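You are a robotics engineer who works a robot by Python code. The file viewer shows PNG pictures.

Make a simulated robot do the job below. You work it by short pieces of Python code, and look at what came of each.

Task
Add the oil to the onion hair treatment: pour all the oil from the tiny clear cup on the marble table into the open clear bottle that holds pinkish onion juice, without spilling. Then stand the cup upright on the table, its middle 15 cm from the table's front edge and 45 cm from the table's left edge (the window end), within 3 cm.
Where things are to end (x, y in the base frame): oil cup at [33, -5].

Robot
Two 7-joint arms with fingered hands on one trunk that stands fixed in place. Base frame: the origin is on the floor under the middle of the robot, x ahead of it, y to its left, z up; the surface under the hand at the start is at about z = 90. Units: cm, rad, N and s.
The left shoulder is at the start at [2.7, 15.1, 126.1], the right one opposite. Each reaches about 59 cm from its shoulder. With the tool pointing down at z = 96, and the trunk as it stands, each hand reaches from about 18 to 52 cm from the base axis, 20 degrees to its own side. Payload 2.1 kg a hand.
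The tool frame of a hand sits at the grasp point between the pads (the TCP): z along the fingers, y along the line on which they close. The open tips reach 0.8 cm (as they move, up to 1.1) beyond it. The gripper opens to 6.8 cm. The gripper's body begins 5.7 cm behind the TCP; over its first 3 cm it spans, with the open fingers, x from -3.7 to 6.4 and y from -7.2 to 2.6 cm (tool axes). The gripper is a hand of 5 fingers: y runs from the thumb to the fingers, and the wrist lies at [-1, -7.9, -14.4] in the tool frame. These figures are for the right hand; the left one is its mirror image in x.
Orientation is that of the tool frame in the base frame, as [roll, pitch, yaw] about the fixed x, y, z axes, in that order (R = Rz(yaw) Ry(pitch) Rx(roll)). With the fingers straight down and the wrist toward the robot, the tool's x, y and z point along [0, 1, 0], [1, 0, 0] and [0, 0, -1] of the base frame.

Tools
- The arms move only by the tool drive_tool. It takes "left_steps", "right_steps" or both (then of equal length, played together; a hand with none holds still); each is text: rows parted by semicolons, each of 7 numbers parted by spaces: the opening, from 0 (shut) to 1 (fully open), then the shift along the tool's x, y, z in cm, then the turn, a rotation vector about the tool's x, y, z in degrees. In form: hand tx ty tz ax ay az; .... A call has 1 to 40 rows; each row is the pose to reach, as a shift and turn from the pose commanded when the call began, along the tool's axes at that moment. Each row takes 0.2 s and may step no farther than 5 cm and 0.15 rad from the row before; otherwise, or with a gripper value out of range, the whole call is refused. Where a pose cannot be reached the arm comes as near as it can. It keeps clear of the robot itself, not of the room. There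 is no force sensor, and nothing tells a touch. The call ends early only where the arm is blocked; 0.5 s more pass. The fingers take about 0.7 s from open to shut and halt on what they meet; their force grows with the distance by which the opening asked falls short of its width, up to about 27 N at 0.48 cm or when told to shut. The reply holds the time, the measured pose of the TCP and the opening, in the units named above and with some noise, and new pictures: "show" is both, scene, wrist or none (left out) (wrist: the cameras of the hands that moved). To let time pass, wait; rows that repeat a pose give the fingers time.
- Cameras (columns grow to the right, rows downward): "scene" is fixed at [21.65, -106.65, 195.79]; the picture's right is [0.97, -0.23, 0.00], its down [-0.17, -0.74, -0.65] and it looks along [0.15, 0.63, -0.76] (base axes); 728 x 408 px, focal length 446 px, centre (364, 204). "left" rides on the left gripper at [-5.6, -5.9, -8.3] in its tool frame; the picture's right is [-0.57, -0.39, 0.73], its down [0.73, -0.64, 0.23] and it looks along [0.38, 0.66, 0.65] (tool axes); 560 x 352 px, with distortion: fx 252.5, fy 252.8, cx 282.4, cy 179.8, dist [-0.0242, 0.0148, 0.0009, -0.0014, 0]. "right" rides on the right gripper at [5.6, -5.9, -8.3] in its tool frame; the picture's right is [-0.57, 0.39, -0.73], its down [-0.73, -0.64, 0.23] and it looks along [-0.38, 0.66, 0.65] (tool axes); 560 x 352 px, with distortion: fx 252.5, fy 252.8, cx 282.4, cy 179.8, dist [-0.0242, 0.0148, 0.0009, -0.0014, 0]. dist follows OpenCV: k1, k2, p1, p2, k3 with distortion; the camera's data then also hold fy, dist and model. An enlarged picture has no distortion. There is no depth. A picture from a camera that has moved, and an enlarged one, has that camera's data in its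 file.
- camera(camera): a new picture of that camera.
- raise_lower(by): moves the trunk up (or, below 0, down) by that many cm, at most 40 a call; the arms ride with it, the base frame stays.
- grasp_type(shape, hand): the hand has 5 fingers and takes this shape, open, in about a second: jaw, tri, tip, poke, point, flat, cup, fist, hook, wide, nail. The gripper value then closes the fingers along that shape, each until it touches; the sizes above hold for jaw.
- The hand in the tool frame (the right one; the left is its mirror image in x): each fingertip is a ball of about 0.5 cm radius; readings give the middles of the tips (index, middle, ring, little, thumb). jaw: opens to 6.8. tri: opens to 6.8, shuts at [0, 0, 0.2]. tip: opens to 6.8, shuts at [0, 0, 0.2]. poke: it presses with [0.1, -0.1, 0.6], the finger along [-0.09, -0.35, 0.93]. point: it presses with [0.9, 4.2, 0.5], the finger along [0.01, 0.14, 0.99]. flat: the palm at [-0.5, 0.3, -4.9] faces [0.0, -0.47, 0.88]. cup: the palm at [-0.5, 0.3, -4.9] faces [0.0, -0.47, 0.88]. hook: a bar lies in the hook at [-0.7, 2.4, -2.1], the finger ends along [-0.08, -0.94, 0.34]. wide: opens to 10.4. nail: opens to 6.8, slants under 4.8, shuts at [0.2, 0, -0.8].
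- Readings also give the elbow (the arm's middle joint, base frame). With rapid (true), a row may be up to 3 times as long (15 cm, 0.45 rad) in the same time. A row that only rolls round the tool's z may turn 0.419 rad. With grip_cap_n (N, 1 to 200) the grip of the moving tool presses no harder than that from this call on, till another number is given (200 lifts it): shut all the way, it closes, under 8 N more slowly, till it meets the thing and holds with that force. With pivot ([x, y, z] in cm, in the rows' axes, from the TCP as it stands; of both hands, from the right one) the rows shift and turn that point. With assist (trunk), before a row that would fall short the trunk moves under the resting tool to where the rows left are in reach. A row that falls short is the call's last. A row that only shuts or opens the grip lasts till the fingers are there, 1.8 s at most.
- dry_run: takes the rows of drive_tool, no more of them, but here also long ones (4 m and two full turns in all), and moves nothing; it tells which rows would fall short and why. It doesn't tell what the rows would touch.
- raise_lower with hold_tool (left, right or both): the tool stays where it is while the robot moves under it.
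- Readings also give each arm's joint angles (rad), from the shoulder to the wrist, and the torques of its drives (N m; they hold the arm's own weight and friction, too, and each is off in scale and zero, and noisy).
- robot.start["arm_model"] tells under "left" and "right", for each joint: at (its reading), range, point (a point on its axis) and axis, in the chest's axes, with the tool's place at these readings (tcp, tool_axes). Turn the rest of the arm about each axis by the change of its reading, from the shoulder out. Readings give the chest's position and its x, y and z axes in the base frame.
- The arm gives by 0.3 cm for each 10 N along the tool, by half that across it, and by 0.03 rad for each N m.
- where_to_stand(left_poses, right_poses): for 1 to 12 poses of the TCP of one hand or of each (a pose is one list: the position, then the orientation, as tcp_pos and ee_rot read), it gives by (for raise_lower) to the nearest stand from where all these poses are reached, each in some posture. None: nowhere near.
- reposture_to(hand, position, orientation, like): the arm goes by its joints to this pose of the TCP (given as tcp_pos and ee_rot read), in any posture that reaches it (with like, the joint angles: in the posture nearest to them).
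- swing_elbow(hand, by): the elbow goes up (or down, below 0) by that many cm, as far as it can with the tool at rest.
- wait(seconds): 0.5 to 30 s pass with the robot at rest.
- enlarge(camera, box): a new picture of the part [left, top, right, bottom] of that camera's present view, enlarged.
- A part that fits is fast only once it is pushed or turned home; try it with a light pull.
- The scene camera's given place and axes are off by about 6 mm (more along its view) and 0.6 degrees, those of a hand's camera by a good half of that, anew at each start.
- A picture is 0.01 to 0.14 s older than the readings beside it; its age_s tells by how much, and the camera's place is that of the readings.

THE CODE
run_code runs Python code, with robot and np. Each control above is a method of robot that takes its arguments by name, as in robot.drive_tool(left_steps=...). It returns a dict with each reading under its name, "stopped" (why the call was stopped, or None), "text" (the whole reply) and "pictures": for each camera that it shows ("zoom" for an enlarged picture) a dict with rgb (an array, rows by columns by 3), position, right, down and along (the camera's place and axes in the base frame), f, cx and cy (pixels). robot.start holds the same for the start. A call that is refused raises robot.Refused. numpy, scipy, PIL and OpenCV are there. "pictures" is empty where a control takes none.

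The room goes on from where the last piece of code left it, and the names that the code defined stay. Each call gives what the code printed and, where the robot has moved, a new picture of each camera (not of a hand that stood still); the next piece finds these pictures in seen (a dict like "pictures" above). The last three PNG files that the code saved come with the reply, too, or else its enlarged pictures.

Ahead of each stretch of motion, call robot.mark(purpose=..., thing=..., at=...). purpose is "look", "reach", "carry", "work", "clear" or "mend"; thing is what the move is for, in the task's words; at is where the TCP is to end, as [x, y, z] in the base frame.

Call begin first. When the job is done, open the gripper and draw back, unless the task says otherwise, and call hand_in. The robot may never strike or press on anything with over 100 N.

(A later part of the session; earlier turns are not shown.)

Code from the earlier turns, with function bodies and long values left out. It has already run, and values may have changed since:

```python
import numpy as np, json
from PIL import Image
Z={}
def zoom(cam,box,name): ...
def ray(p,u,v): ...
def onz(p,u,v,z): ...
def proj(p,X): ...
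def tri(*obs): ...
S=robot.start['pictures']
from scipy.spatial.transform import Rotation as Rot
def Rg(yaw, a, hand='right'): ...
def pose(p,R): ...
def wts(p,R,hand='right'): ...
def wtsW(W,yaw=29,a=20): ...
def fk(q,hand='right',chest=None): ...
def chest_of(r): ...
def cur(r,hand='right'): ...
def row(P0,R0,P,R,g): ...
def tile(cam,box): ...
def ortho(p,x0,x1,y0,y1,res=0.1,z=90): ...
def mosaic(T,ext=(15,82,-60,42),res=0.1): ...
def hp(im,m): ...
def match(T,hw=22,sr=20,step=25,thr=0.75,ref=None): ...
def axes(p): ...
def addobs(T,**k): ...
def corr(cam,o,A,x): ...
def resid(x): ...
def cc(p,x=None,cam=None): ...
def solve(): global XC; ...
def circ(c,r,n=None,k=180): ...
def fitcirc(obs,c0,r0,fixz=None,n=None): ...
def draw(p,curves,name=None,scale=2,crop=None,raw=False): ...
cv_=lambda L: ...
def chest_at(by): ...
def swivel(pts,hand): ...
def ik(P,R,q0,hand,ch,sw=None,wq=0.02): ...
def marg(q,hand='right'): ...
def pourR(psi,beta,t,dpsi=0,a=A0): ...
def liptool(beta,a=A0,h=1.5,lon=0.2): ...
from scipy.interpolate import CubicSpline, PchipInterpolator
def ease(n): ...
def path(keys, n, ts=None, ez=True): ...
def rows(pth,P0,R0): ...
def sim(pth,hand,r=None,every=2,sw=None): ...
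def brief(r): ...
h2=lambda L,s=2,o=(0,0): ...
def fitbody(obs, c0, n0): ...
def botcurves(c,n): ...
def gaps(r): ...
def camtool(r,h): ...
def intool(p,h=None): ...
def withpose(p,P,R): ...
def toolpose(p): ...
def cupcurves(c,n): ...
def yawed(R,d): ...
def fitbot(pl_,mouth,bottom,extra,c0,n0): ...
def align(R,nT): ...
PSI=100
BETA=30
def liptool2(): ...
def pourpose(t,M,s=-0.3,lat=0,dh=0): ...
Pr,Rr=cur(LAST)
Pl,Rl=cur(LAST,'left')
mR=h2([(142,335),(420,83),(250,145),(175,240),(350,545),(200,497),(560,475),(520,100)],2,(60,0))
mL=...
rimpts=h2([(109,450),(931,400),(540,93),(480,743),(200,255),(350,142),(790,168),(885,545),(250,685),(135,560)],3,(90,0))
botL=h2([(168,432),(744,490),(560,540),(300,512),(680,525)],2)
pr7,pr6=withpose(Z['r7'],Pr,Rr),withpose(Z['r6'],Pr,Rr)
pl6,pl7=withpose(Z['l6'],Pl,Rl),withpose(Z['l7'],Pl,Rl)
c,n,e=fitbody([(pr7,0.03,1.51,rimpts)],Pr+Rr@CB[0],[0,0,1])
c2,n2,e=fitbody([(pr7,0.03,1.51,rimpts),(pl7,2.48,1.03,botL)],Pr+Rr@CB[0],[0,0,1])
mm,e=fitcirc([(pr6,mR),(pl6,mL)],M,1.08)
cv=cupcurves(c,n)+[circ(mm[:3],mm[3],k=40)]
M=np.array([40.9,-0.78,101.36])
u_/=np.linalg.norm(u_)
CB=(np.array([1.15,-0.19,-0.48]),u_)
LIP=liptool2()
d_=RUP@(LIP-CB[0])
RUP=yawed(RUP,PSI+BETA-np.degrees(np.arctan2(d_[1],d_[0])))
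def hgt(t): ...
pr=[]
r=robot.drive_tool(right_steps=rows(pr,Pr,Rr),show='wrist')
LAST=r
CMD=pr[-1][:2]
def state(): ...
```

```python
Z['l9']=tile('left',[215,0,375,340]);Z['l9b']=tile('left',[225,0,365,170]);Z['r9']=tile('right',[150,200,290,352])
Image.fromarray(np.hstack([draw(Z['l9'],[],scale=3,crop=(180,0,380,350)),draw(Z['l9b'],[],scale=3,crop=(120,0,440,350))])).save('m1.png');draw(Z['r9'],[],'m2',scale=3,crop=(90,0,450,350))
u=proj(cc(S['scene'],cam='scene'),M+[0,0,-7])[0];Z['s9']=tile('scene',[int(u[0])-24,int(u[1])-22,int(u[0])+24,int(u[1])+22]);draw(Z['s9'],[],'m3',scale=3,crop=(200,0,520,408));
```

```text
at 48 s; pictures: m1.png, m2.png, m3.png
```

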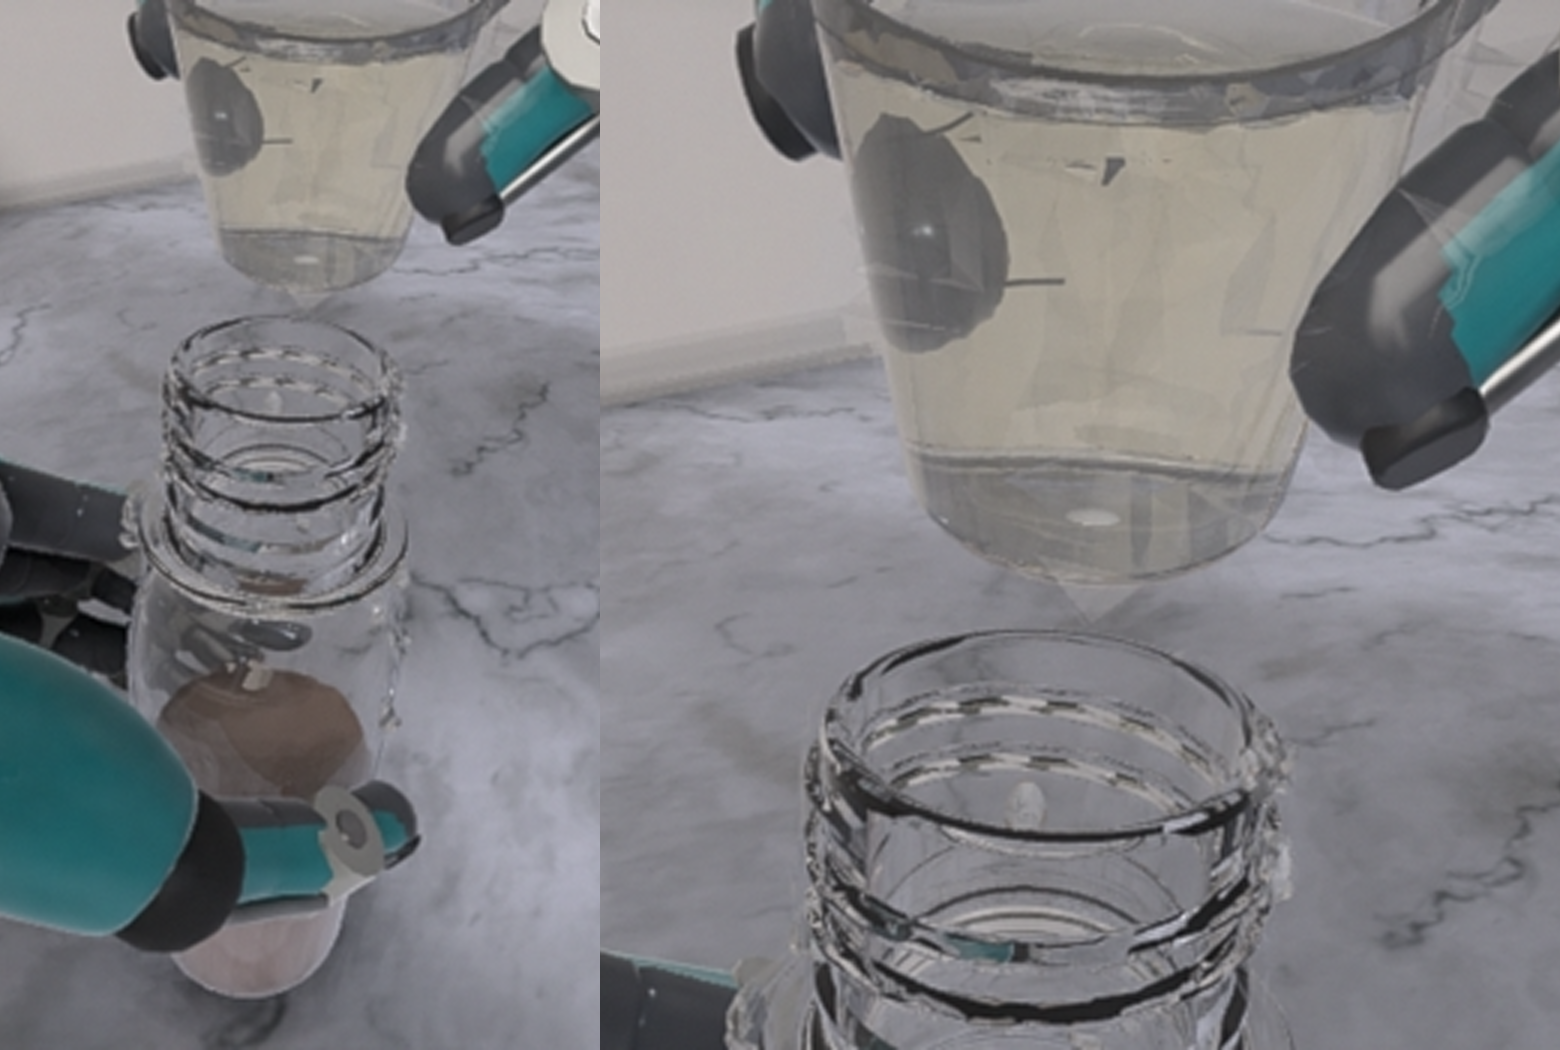

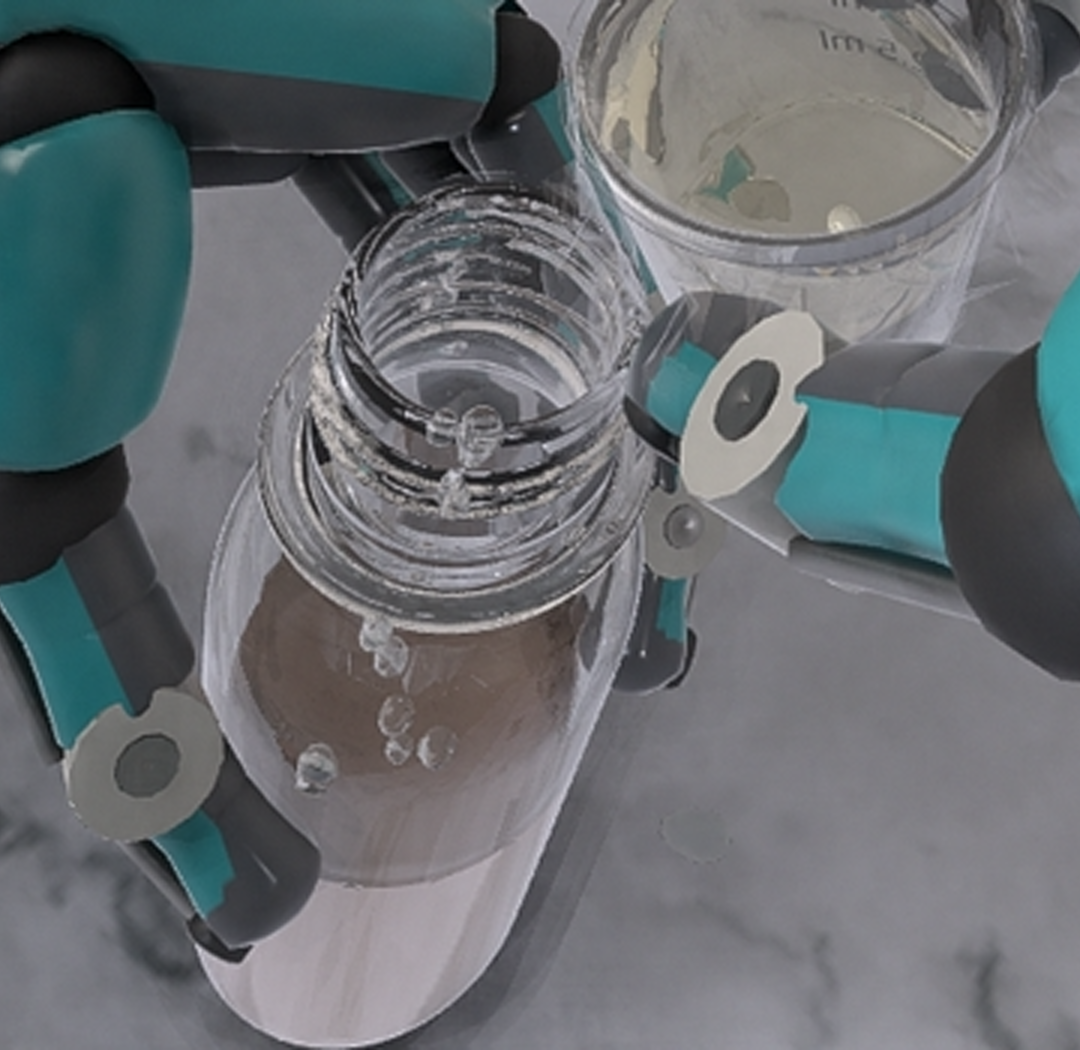

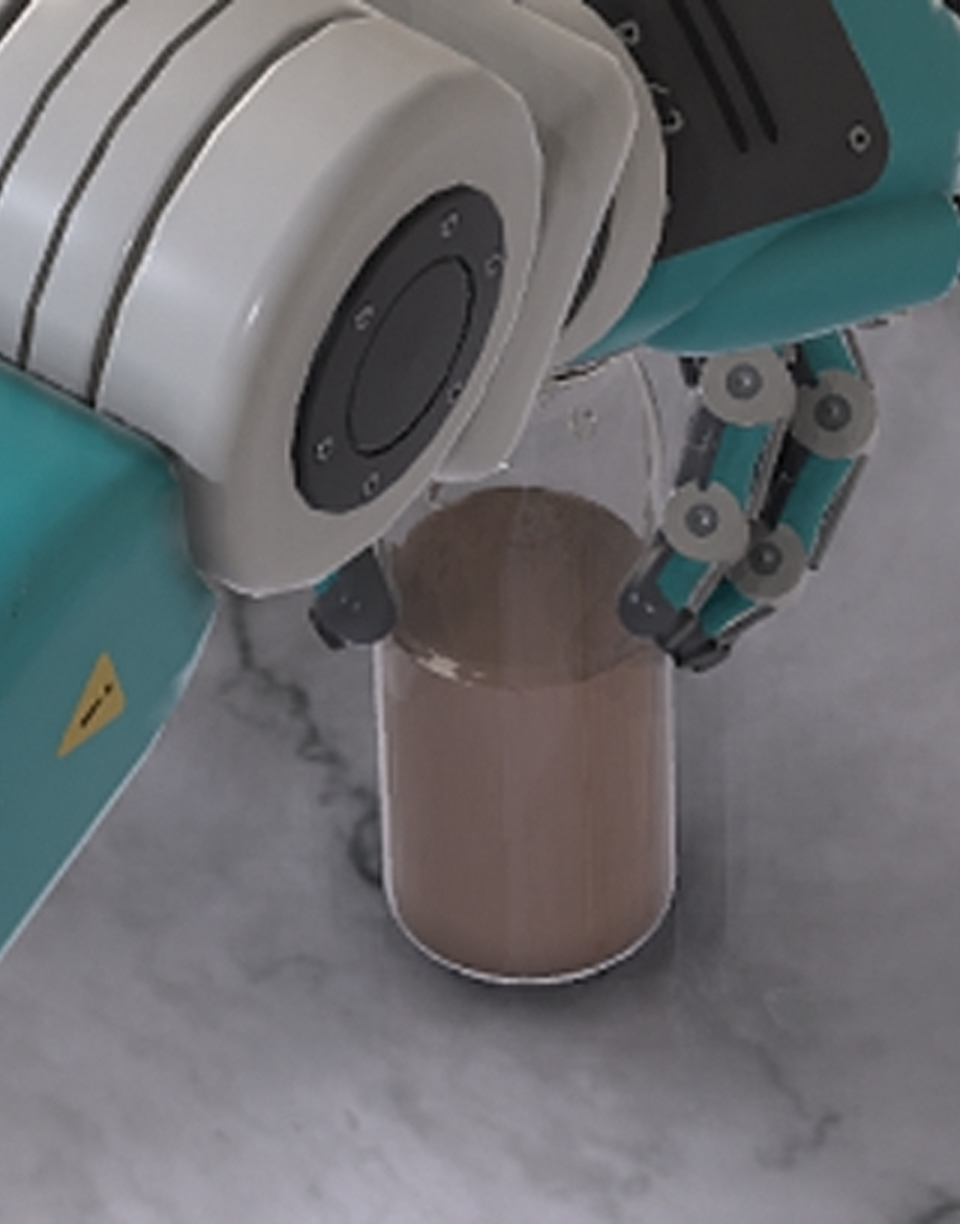

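```python
Pr,Rr=cur(LAST);Pl,Rl=cur(LAST,'left')
Z['l10']=tile('left',[225,0,375,160]);Z['r10']=tile('right',[175,175,300,290])
pl_,pr_=withpose(Z['l10'],Pl,Rl),withpose(Z['r10'],Pr,Rr)
n=Rr@CB[1];c=Pr+Rr@CB[0]
cv=cupcurves(c,n)+[circ(M,1.08,k=40),M+np.outer(np.linspace(0,2.4,9),[0,0,1])]
draw(pl_,cv,'m1',scale=3,crop=(110,0,450,350));draw(pr_,cv,'m2',scale=3,crop=(80,0,480,350));print(toolpose(Z['r10'])[0],toolpose(Z['l10'])[0],Pr,Pl)
```

```text
[ 42.52  -2.31 103.12] [41.12 -1.33 95.53] [ 42.37  -2.35 103.21] [41.14 -1.38 95.69]
at 48 s; pictures: m1.png, m2.png
```

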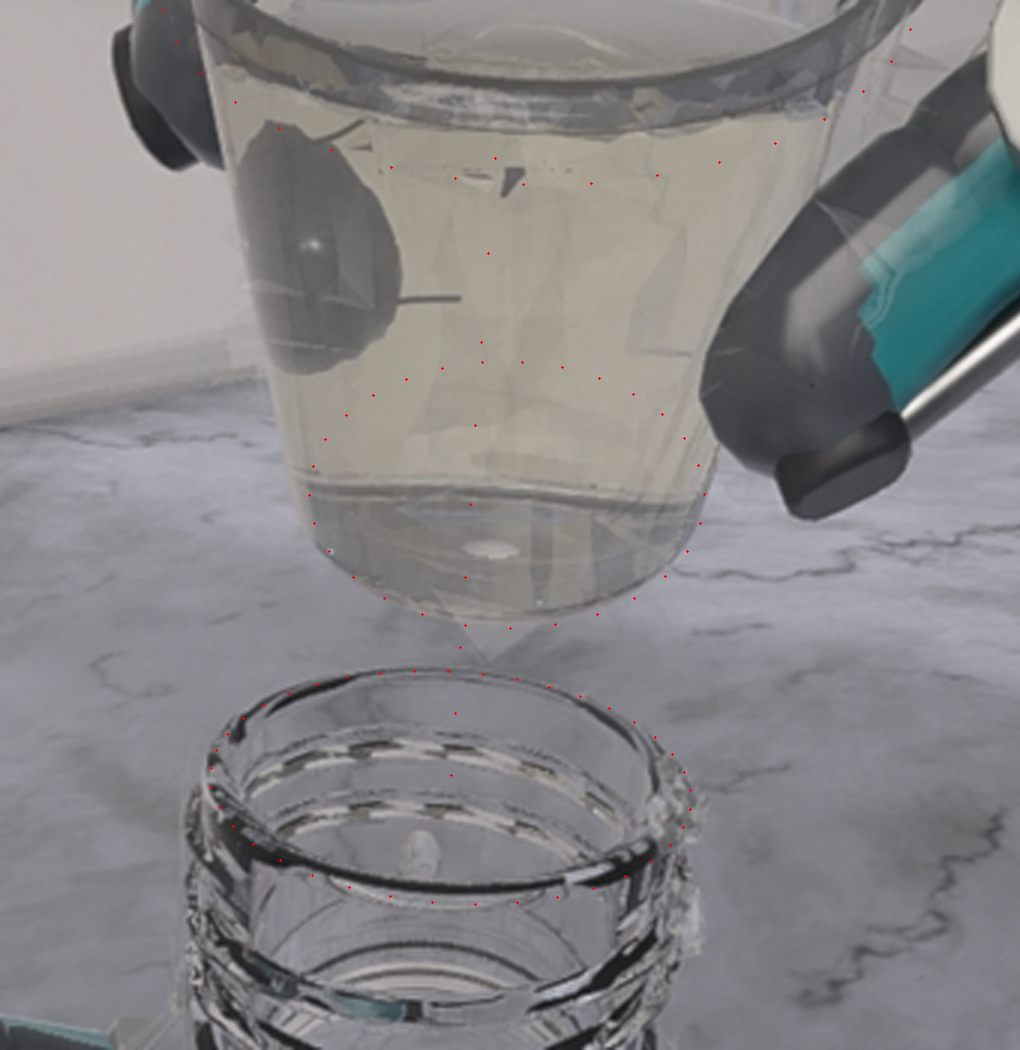

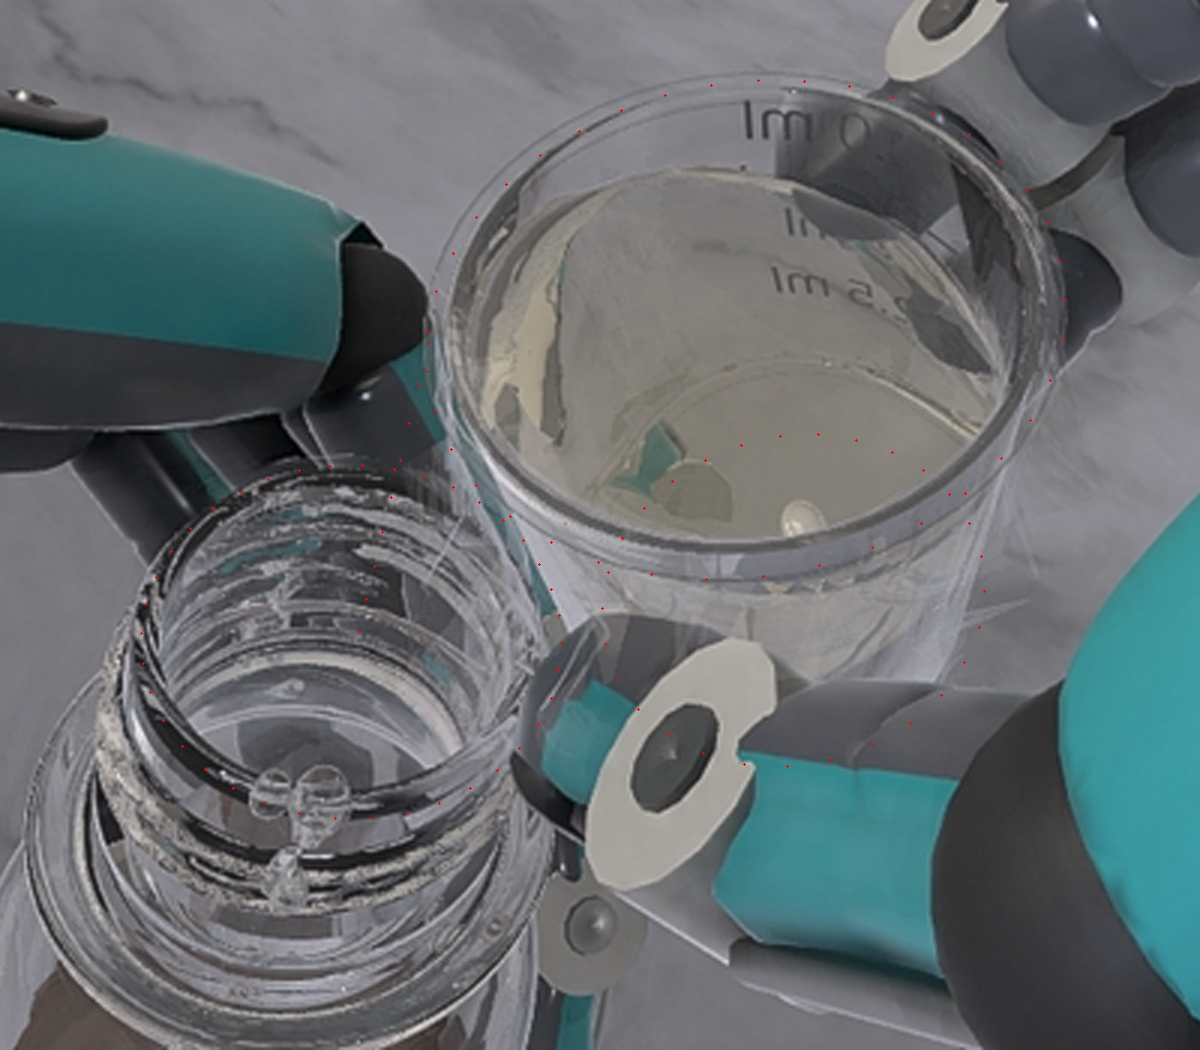

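```python
def pour(ts,s=0.12,lat=-0.05,dh=-0.1):
    global LAST,CMD
    pr=[(*pourpose(t,M,s=s,lat=lat,dh=dh),0) for t in ts]
    robot.mark(purpose='work',thing='oil cup',at=[float(v) for v in pr[-1][0]])
    r=robot.drive_tool(right_steps=rows(pr,*CMD));LAST=r;CMD=pr[-1][:2]
    a=tile('left',[215,0,375,215]);b=tile('right',[140,150,300,330]);a2=tile('left',[215,0,375,215])
    brief(r);state()
    Image.fromarray(np.hstack([draw(a,[],scale=3,crop=(140,0,420,350)),draw(a2,[],scale=3,crop=(140,0,420,350))])).save('m1.png');draw(b,[],'m2',scale=3,crop=(110,0,450,350))
    return a,b
A1=pour(np.arange(20.5,30.1,0.5))
```

```text
rows 20 max step 0.13 cm 0.009 rad
t 52.3 stopped None
left [41.14 -1.36 95.71] rot [3.106, 0.968, 1.274] w 2.32 q [0.62, 0.215, -0.457, 1.225, 1.293, -0.913, 0.134] el [16.7, 18.49, 103.11]
right [ 42.48  -2.15 102.77] rot [2.865, -0.457, 1.968] w 2.13 q [0.862, 0.546, -0.81, 1.703, 0.86, -0.897, 0.653] el [18.52, -24.75, 108.07]
chest [1.56, 0.08, 120.19] [0.053, -0.0003, 0.9986]
["right joints allow a turn about the tool's z of: [2.269, -1.396]"]
tilt 29.9 az 134 lip s 0.13 lat -0.21 h 1.53
at 53 s; pictures: scene, right, m1.png, m2.png
```

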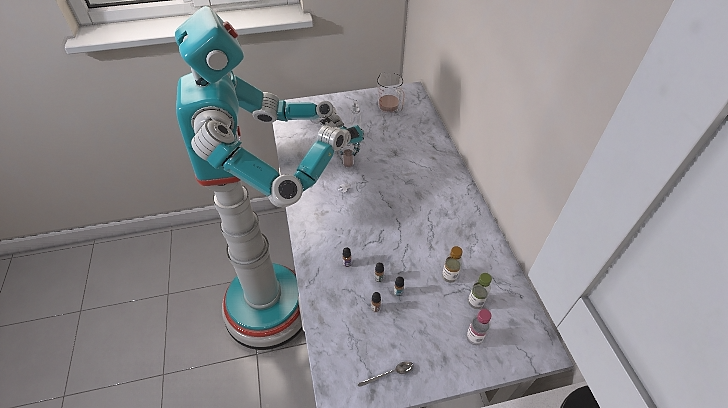

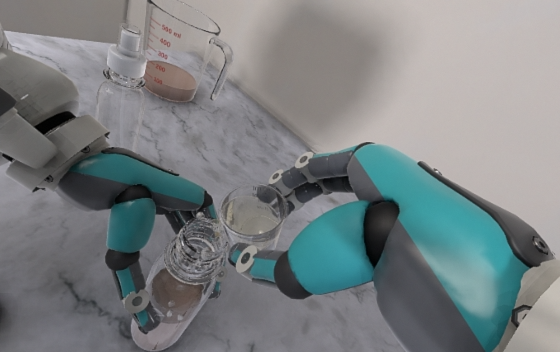

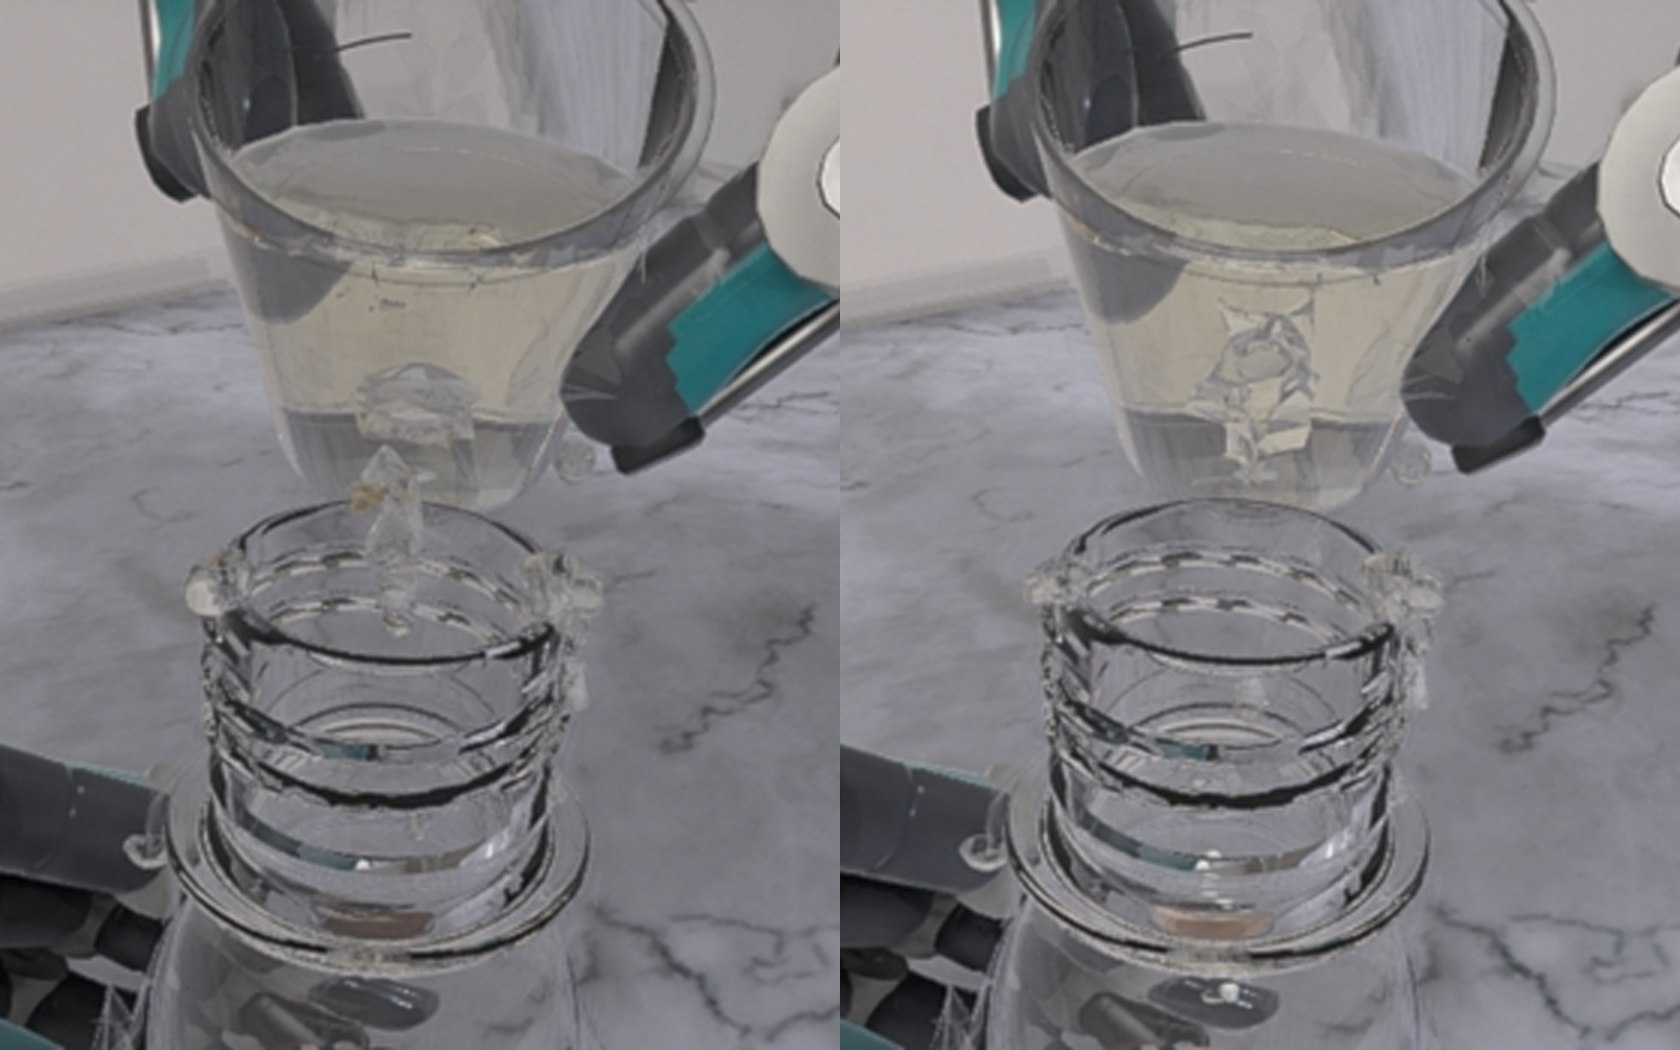

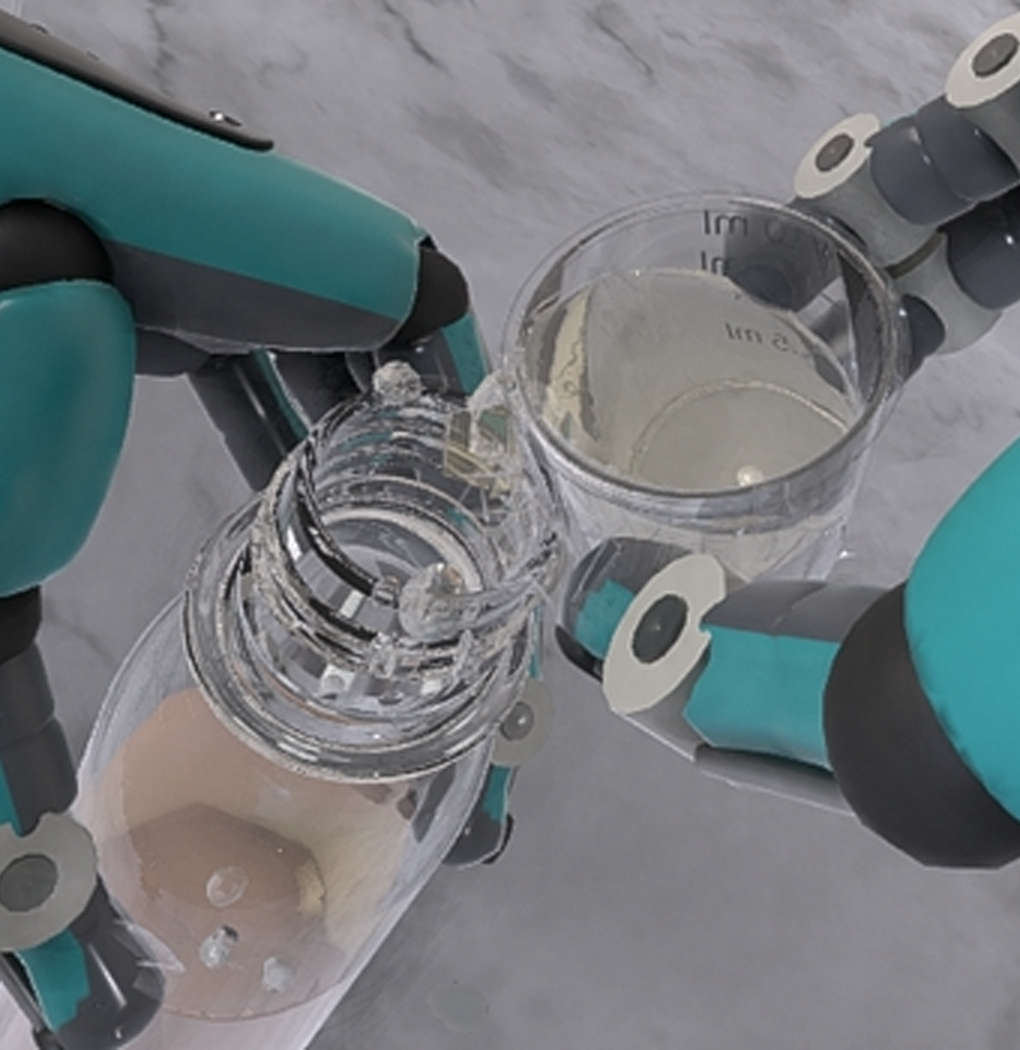

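```python
A2=pour(np.linspace(30,46,26)[1:])
```

```text
rows 25 max step 0.01 cm 0.011 rad
t 57.9 stopped None
left [41.14 -1.35 95.71] rot [3.106, 0.968, 1.274] w 2.32 q [0.62, 0.215, -0.457, 1.225, 1.293, -0.913, 0.134] el [16.7, 18.49, 103.11]
right [ 42.44  -2.12 102.77] rot [2.77, -0.194, 2.028] w 2.13 q [0.864, 0.539, -0.871, 1.796, 0.602, -0.934, 0.641] el [18.69, -24.5, 107.7]
chest [1.56, 0.09, 120.19] [0.053, -0.0003, 0.9986]
["right joints allow a turn about the tool's z of: [2.094, -1.92]"]
tilt 45.8 az 135 lip s 0.13 lat -0.15 h 0.92
at 58 s; pictures: scene, right, m1.png, m2.png
```

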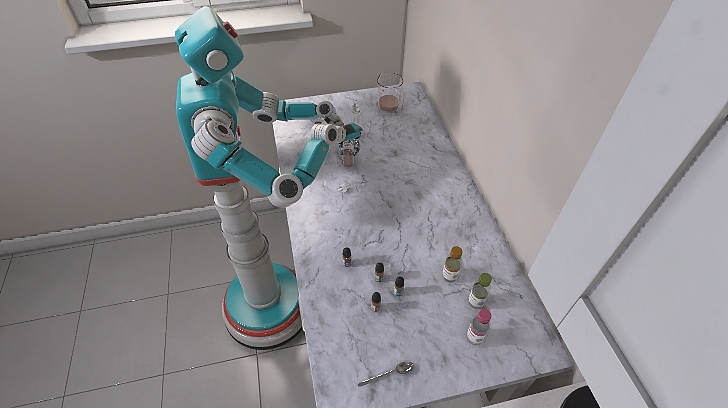

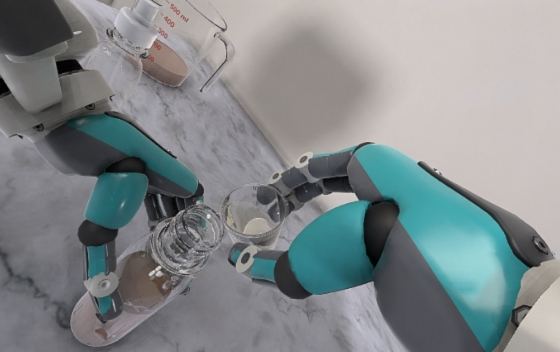

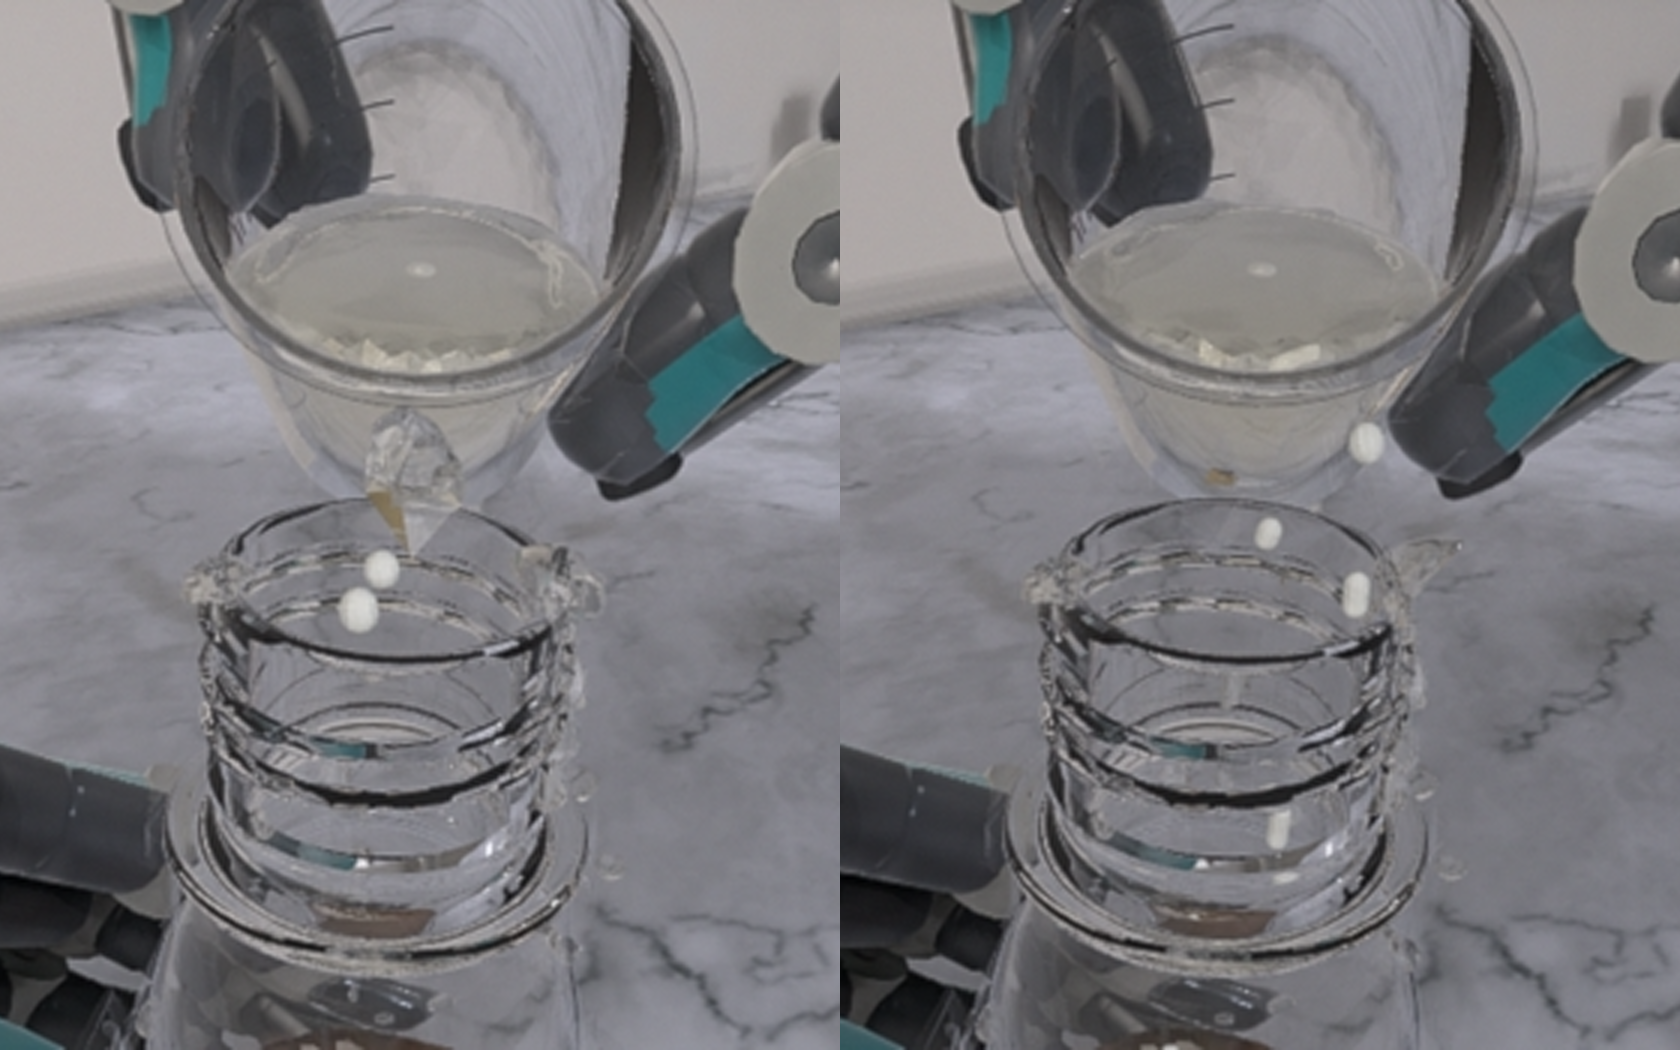

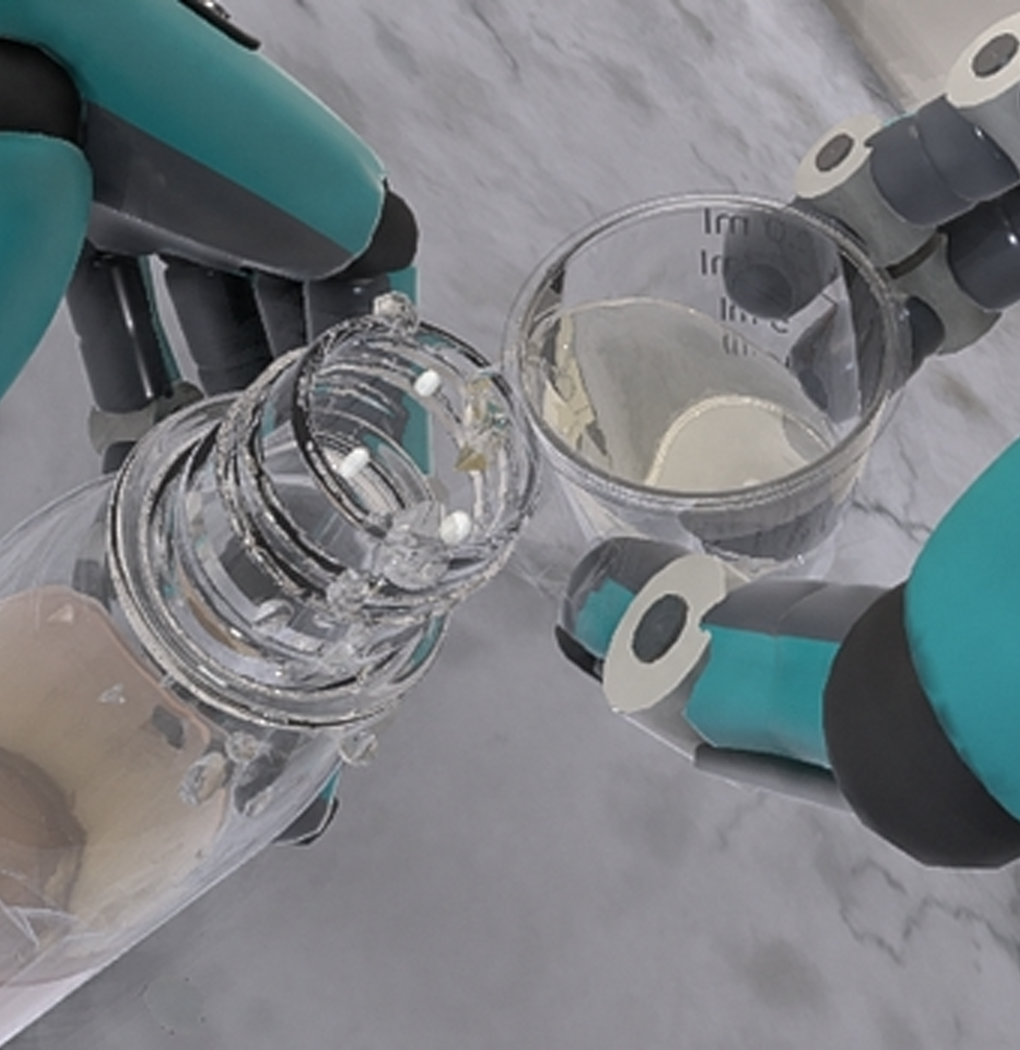

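```python
A3=pour(46+26*(0.85*np.linspace(0,1,33)[1:]+0.15*np.linspace(0,1,33)[1:]**2),s=0.15,lat=-0.17,dh=-0.22)
```

```text
rows 32 max step 0.17 cm 0.016 rad
t 65.2 stopped None
left [41.16 -1.37 95.67] rot [3.109, 0.968, 1.277] w 2.21 q [0.623, 0.213, -0.457, 1.218, 1.295, -0.913, 0.133] el [16.7, 18.49, 103.11]
right [ 42.21  -1.69 102.98] rot [2.62, 0.235, 2.062] w 2.13 q [0.822, 0.51, -0.977, 1.922, 0.143, -0.986, 0.579] el [18.03, -23.8, 106.91]
chest [1.54, 0.1, 120.19] [0.0529, -0.0001, 0.9986]
["right joints allow a turn about the tool's z of: [2.443, -3.665]"]
tilt 71.8 az 137 lip s 0.15 lat -0.23 h 0.23
at 65 s; pictures: scene, right, m1.png, m2.png
```

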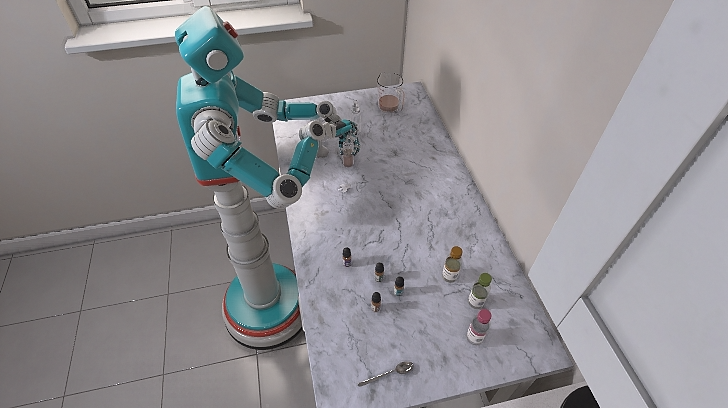

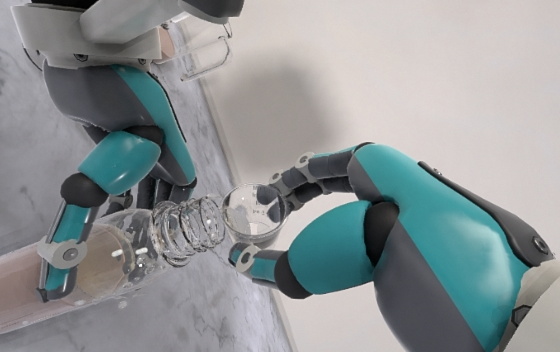

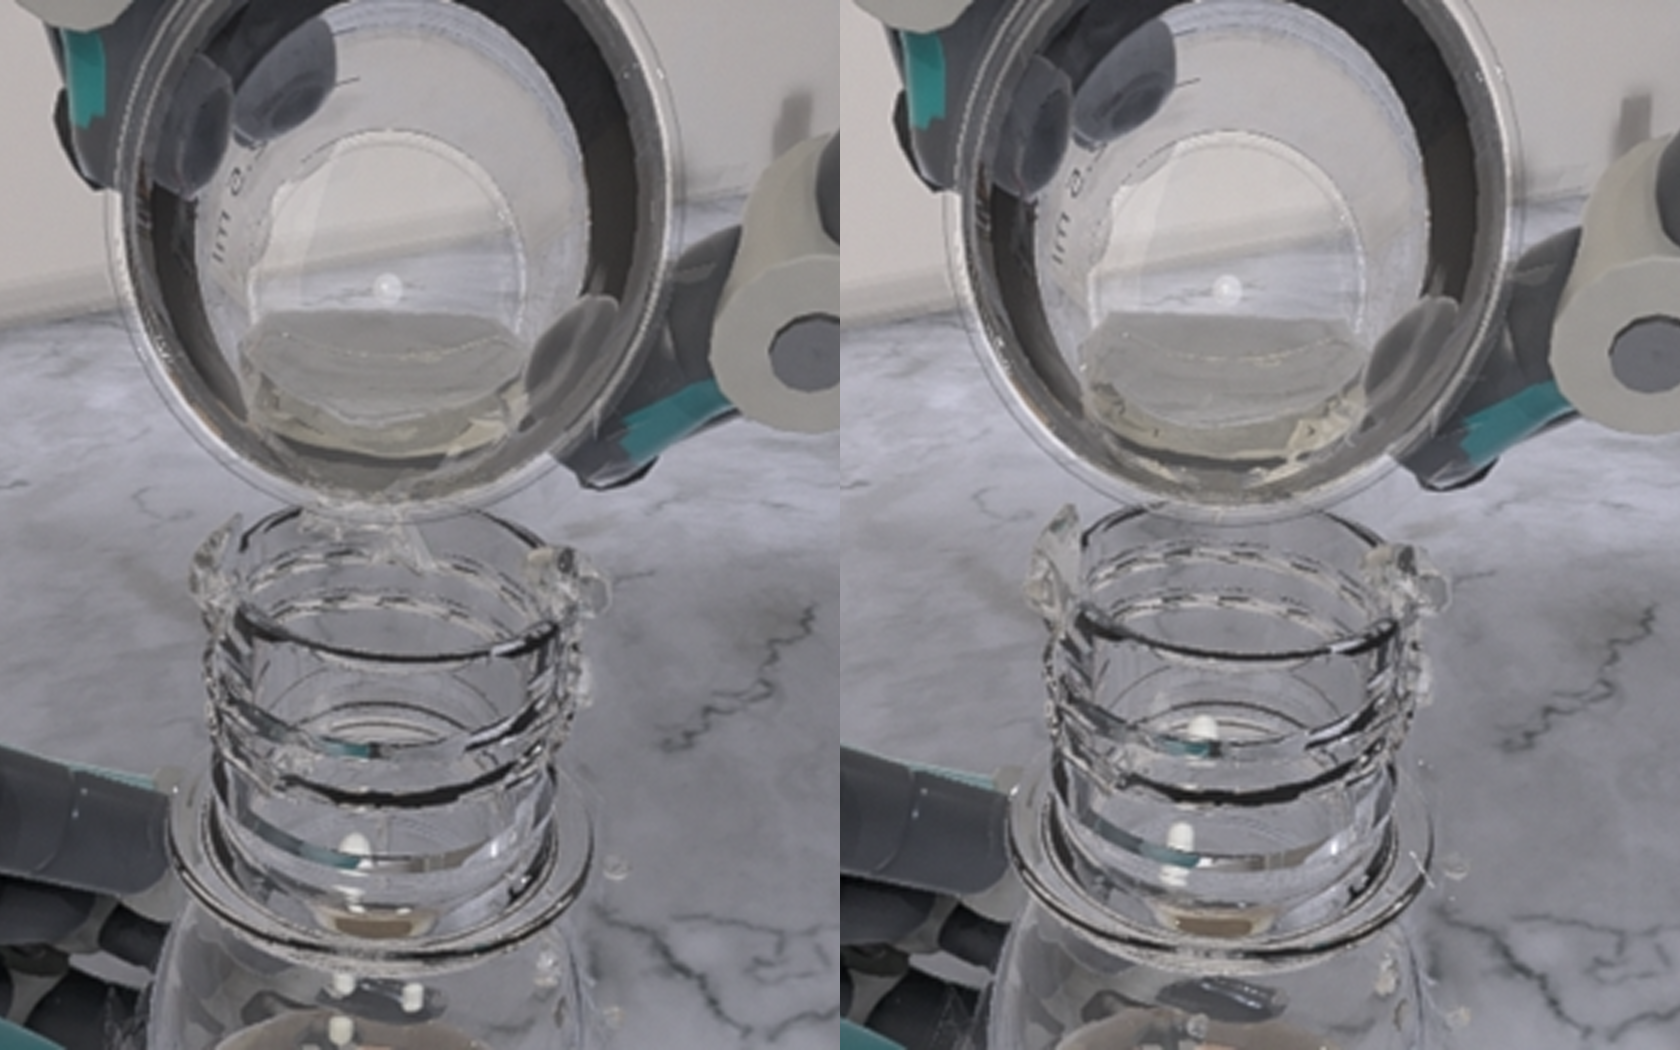

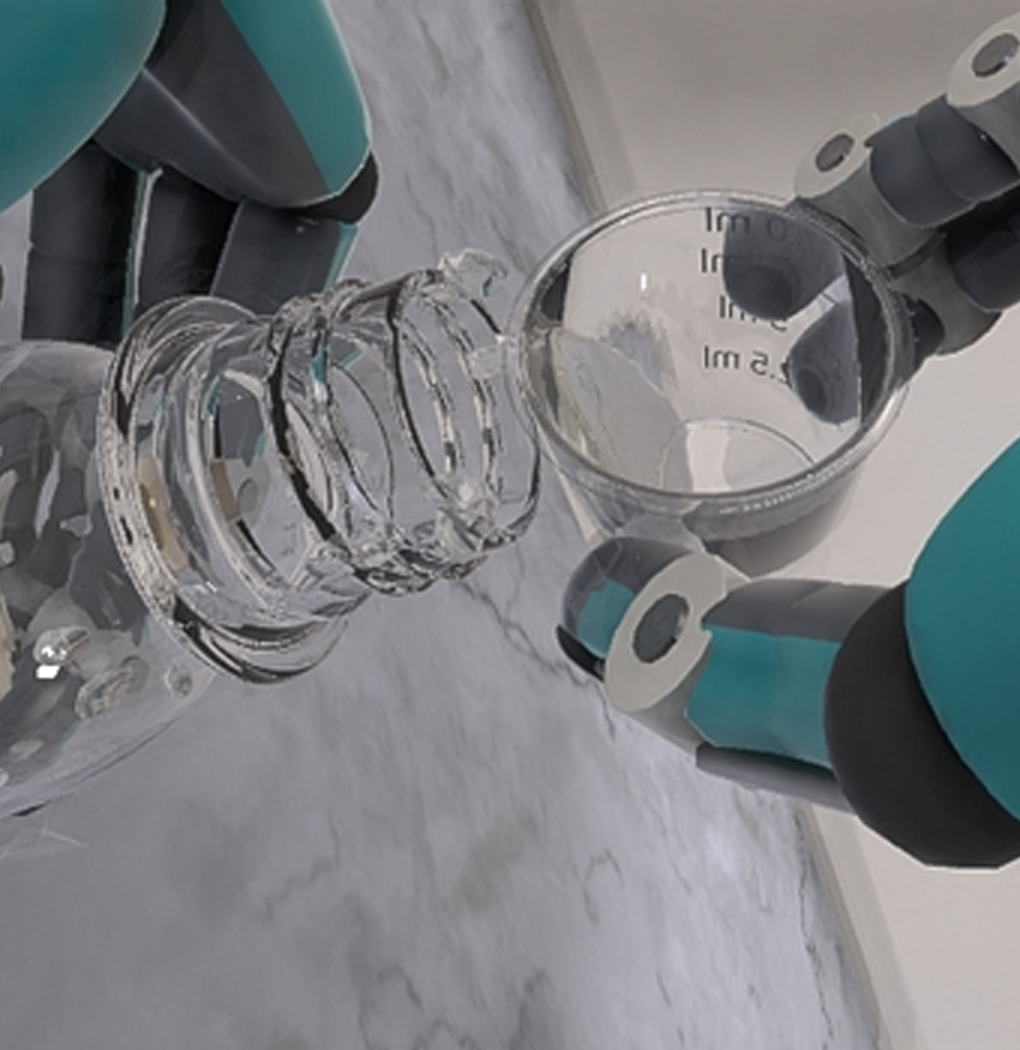

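```python
A4=pour(np.r_[np.linspace(72,92,21)[1:],92+np.cumsum([1.2,1.5,1.8,2.2,2.6,3,3,3,3,2.6,2,1.3,0.8])],s=0.1,lat=-0.14,dh=-0.12)
```

```text
rows 33 max step 0.13 cm 0.053 rad
t 72.9 stopped None
left [41.16 -1.36 95.67] rot [3.106, 0.968, 1.274] w 2.21 q [0.623, 0.213, -0.457, 1.222, 1.293, -0.913, 0.136] el [16.7, 18.49, 103.11]
right [ 40.98  -0.58 103.91] rot [2.154, 1.0, 1.846] w 2.12 q [0.728, 0.487, -1.22, 1.932, -0.717, -0.922, 0.44] el [16.47, -23.13, 104.94]
chest [1.64, -0.03, 120.27] [0.053, 0.0, 0.9986]
["right joints allow a turn about the tool's z of: [1.396, -3.665]"]
tilt 120.1 az 142 lip s 0.18 lat -0.22 h 0.33
at 73 s; pictures: scene, right, m1.png, m2.png
```

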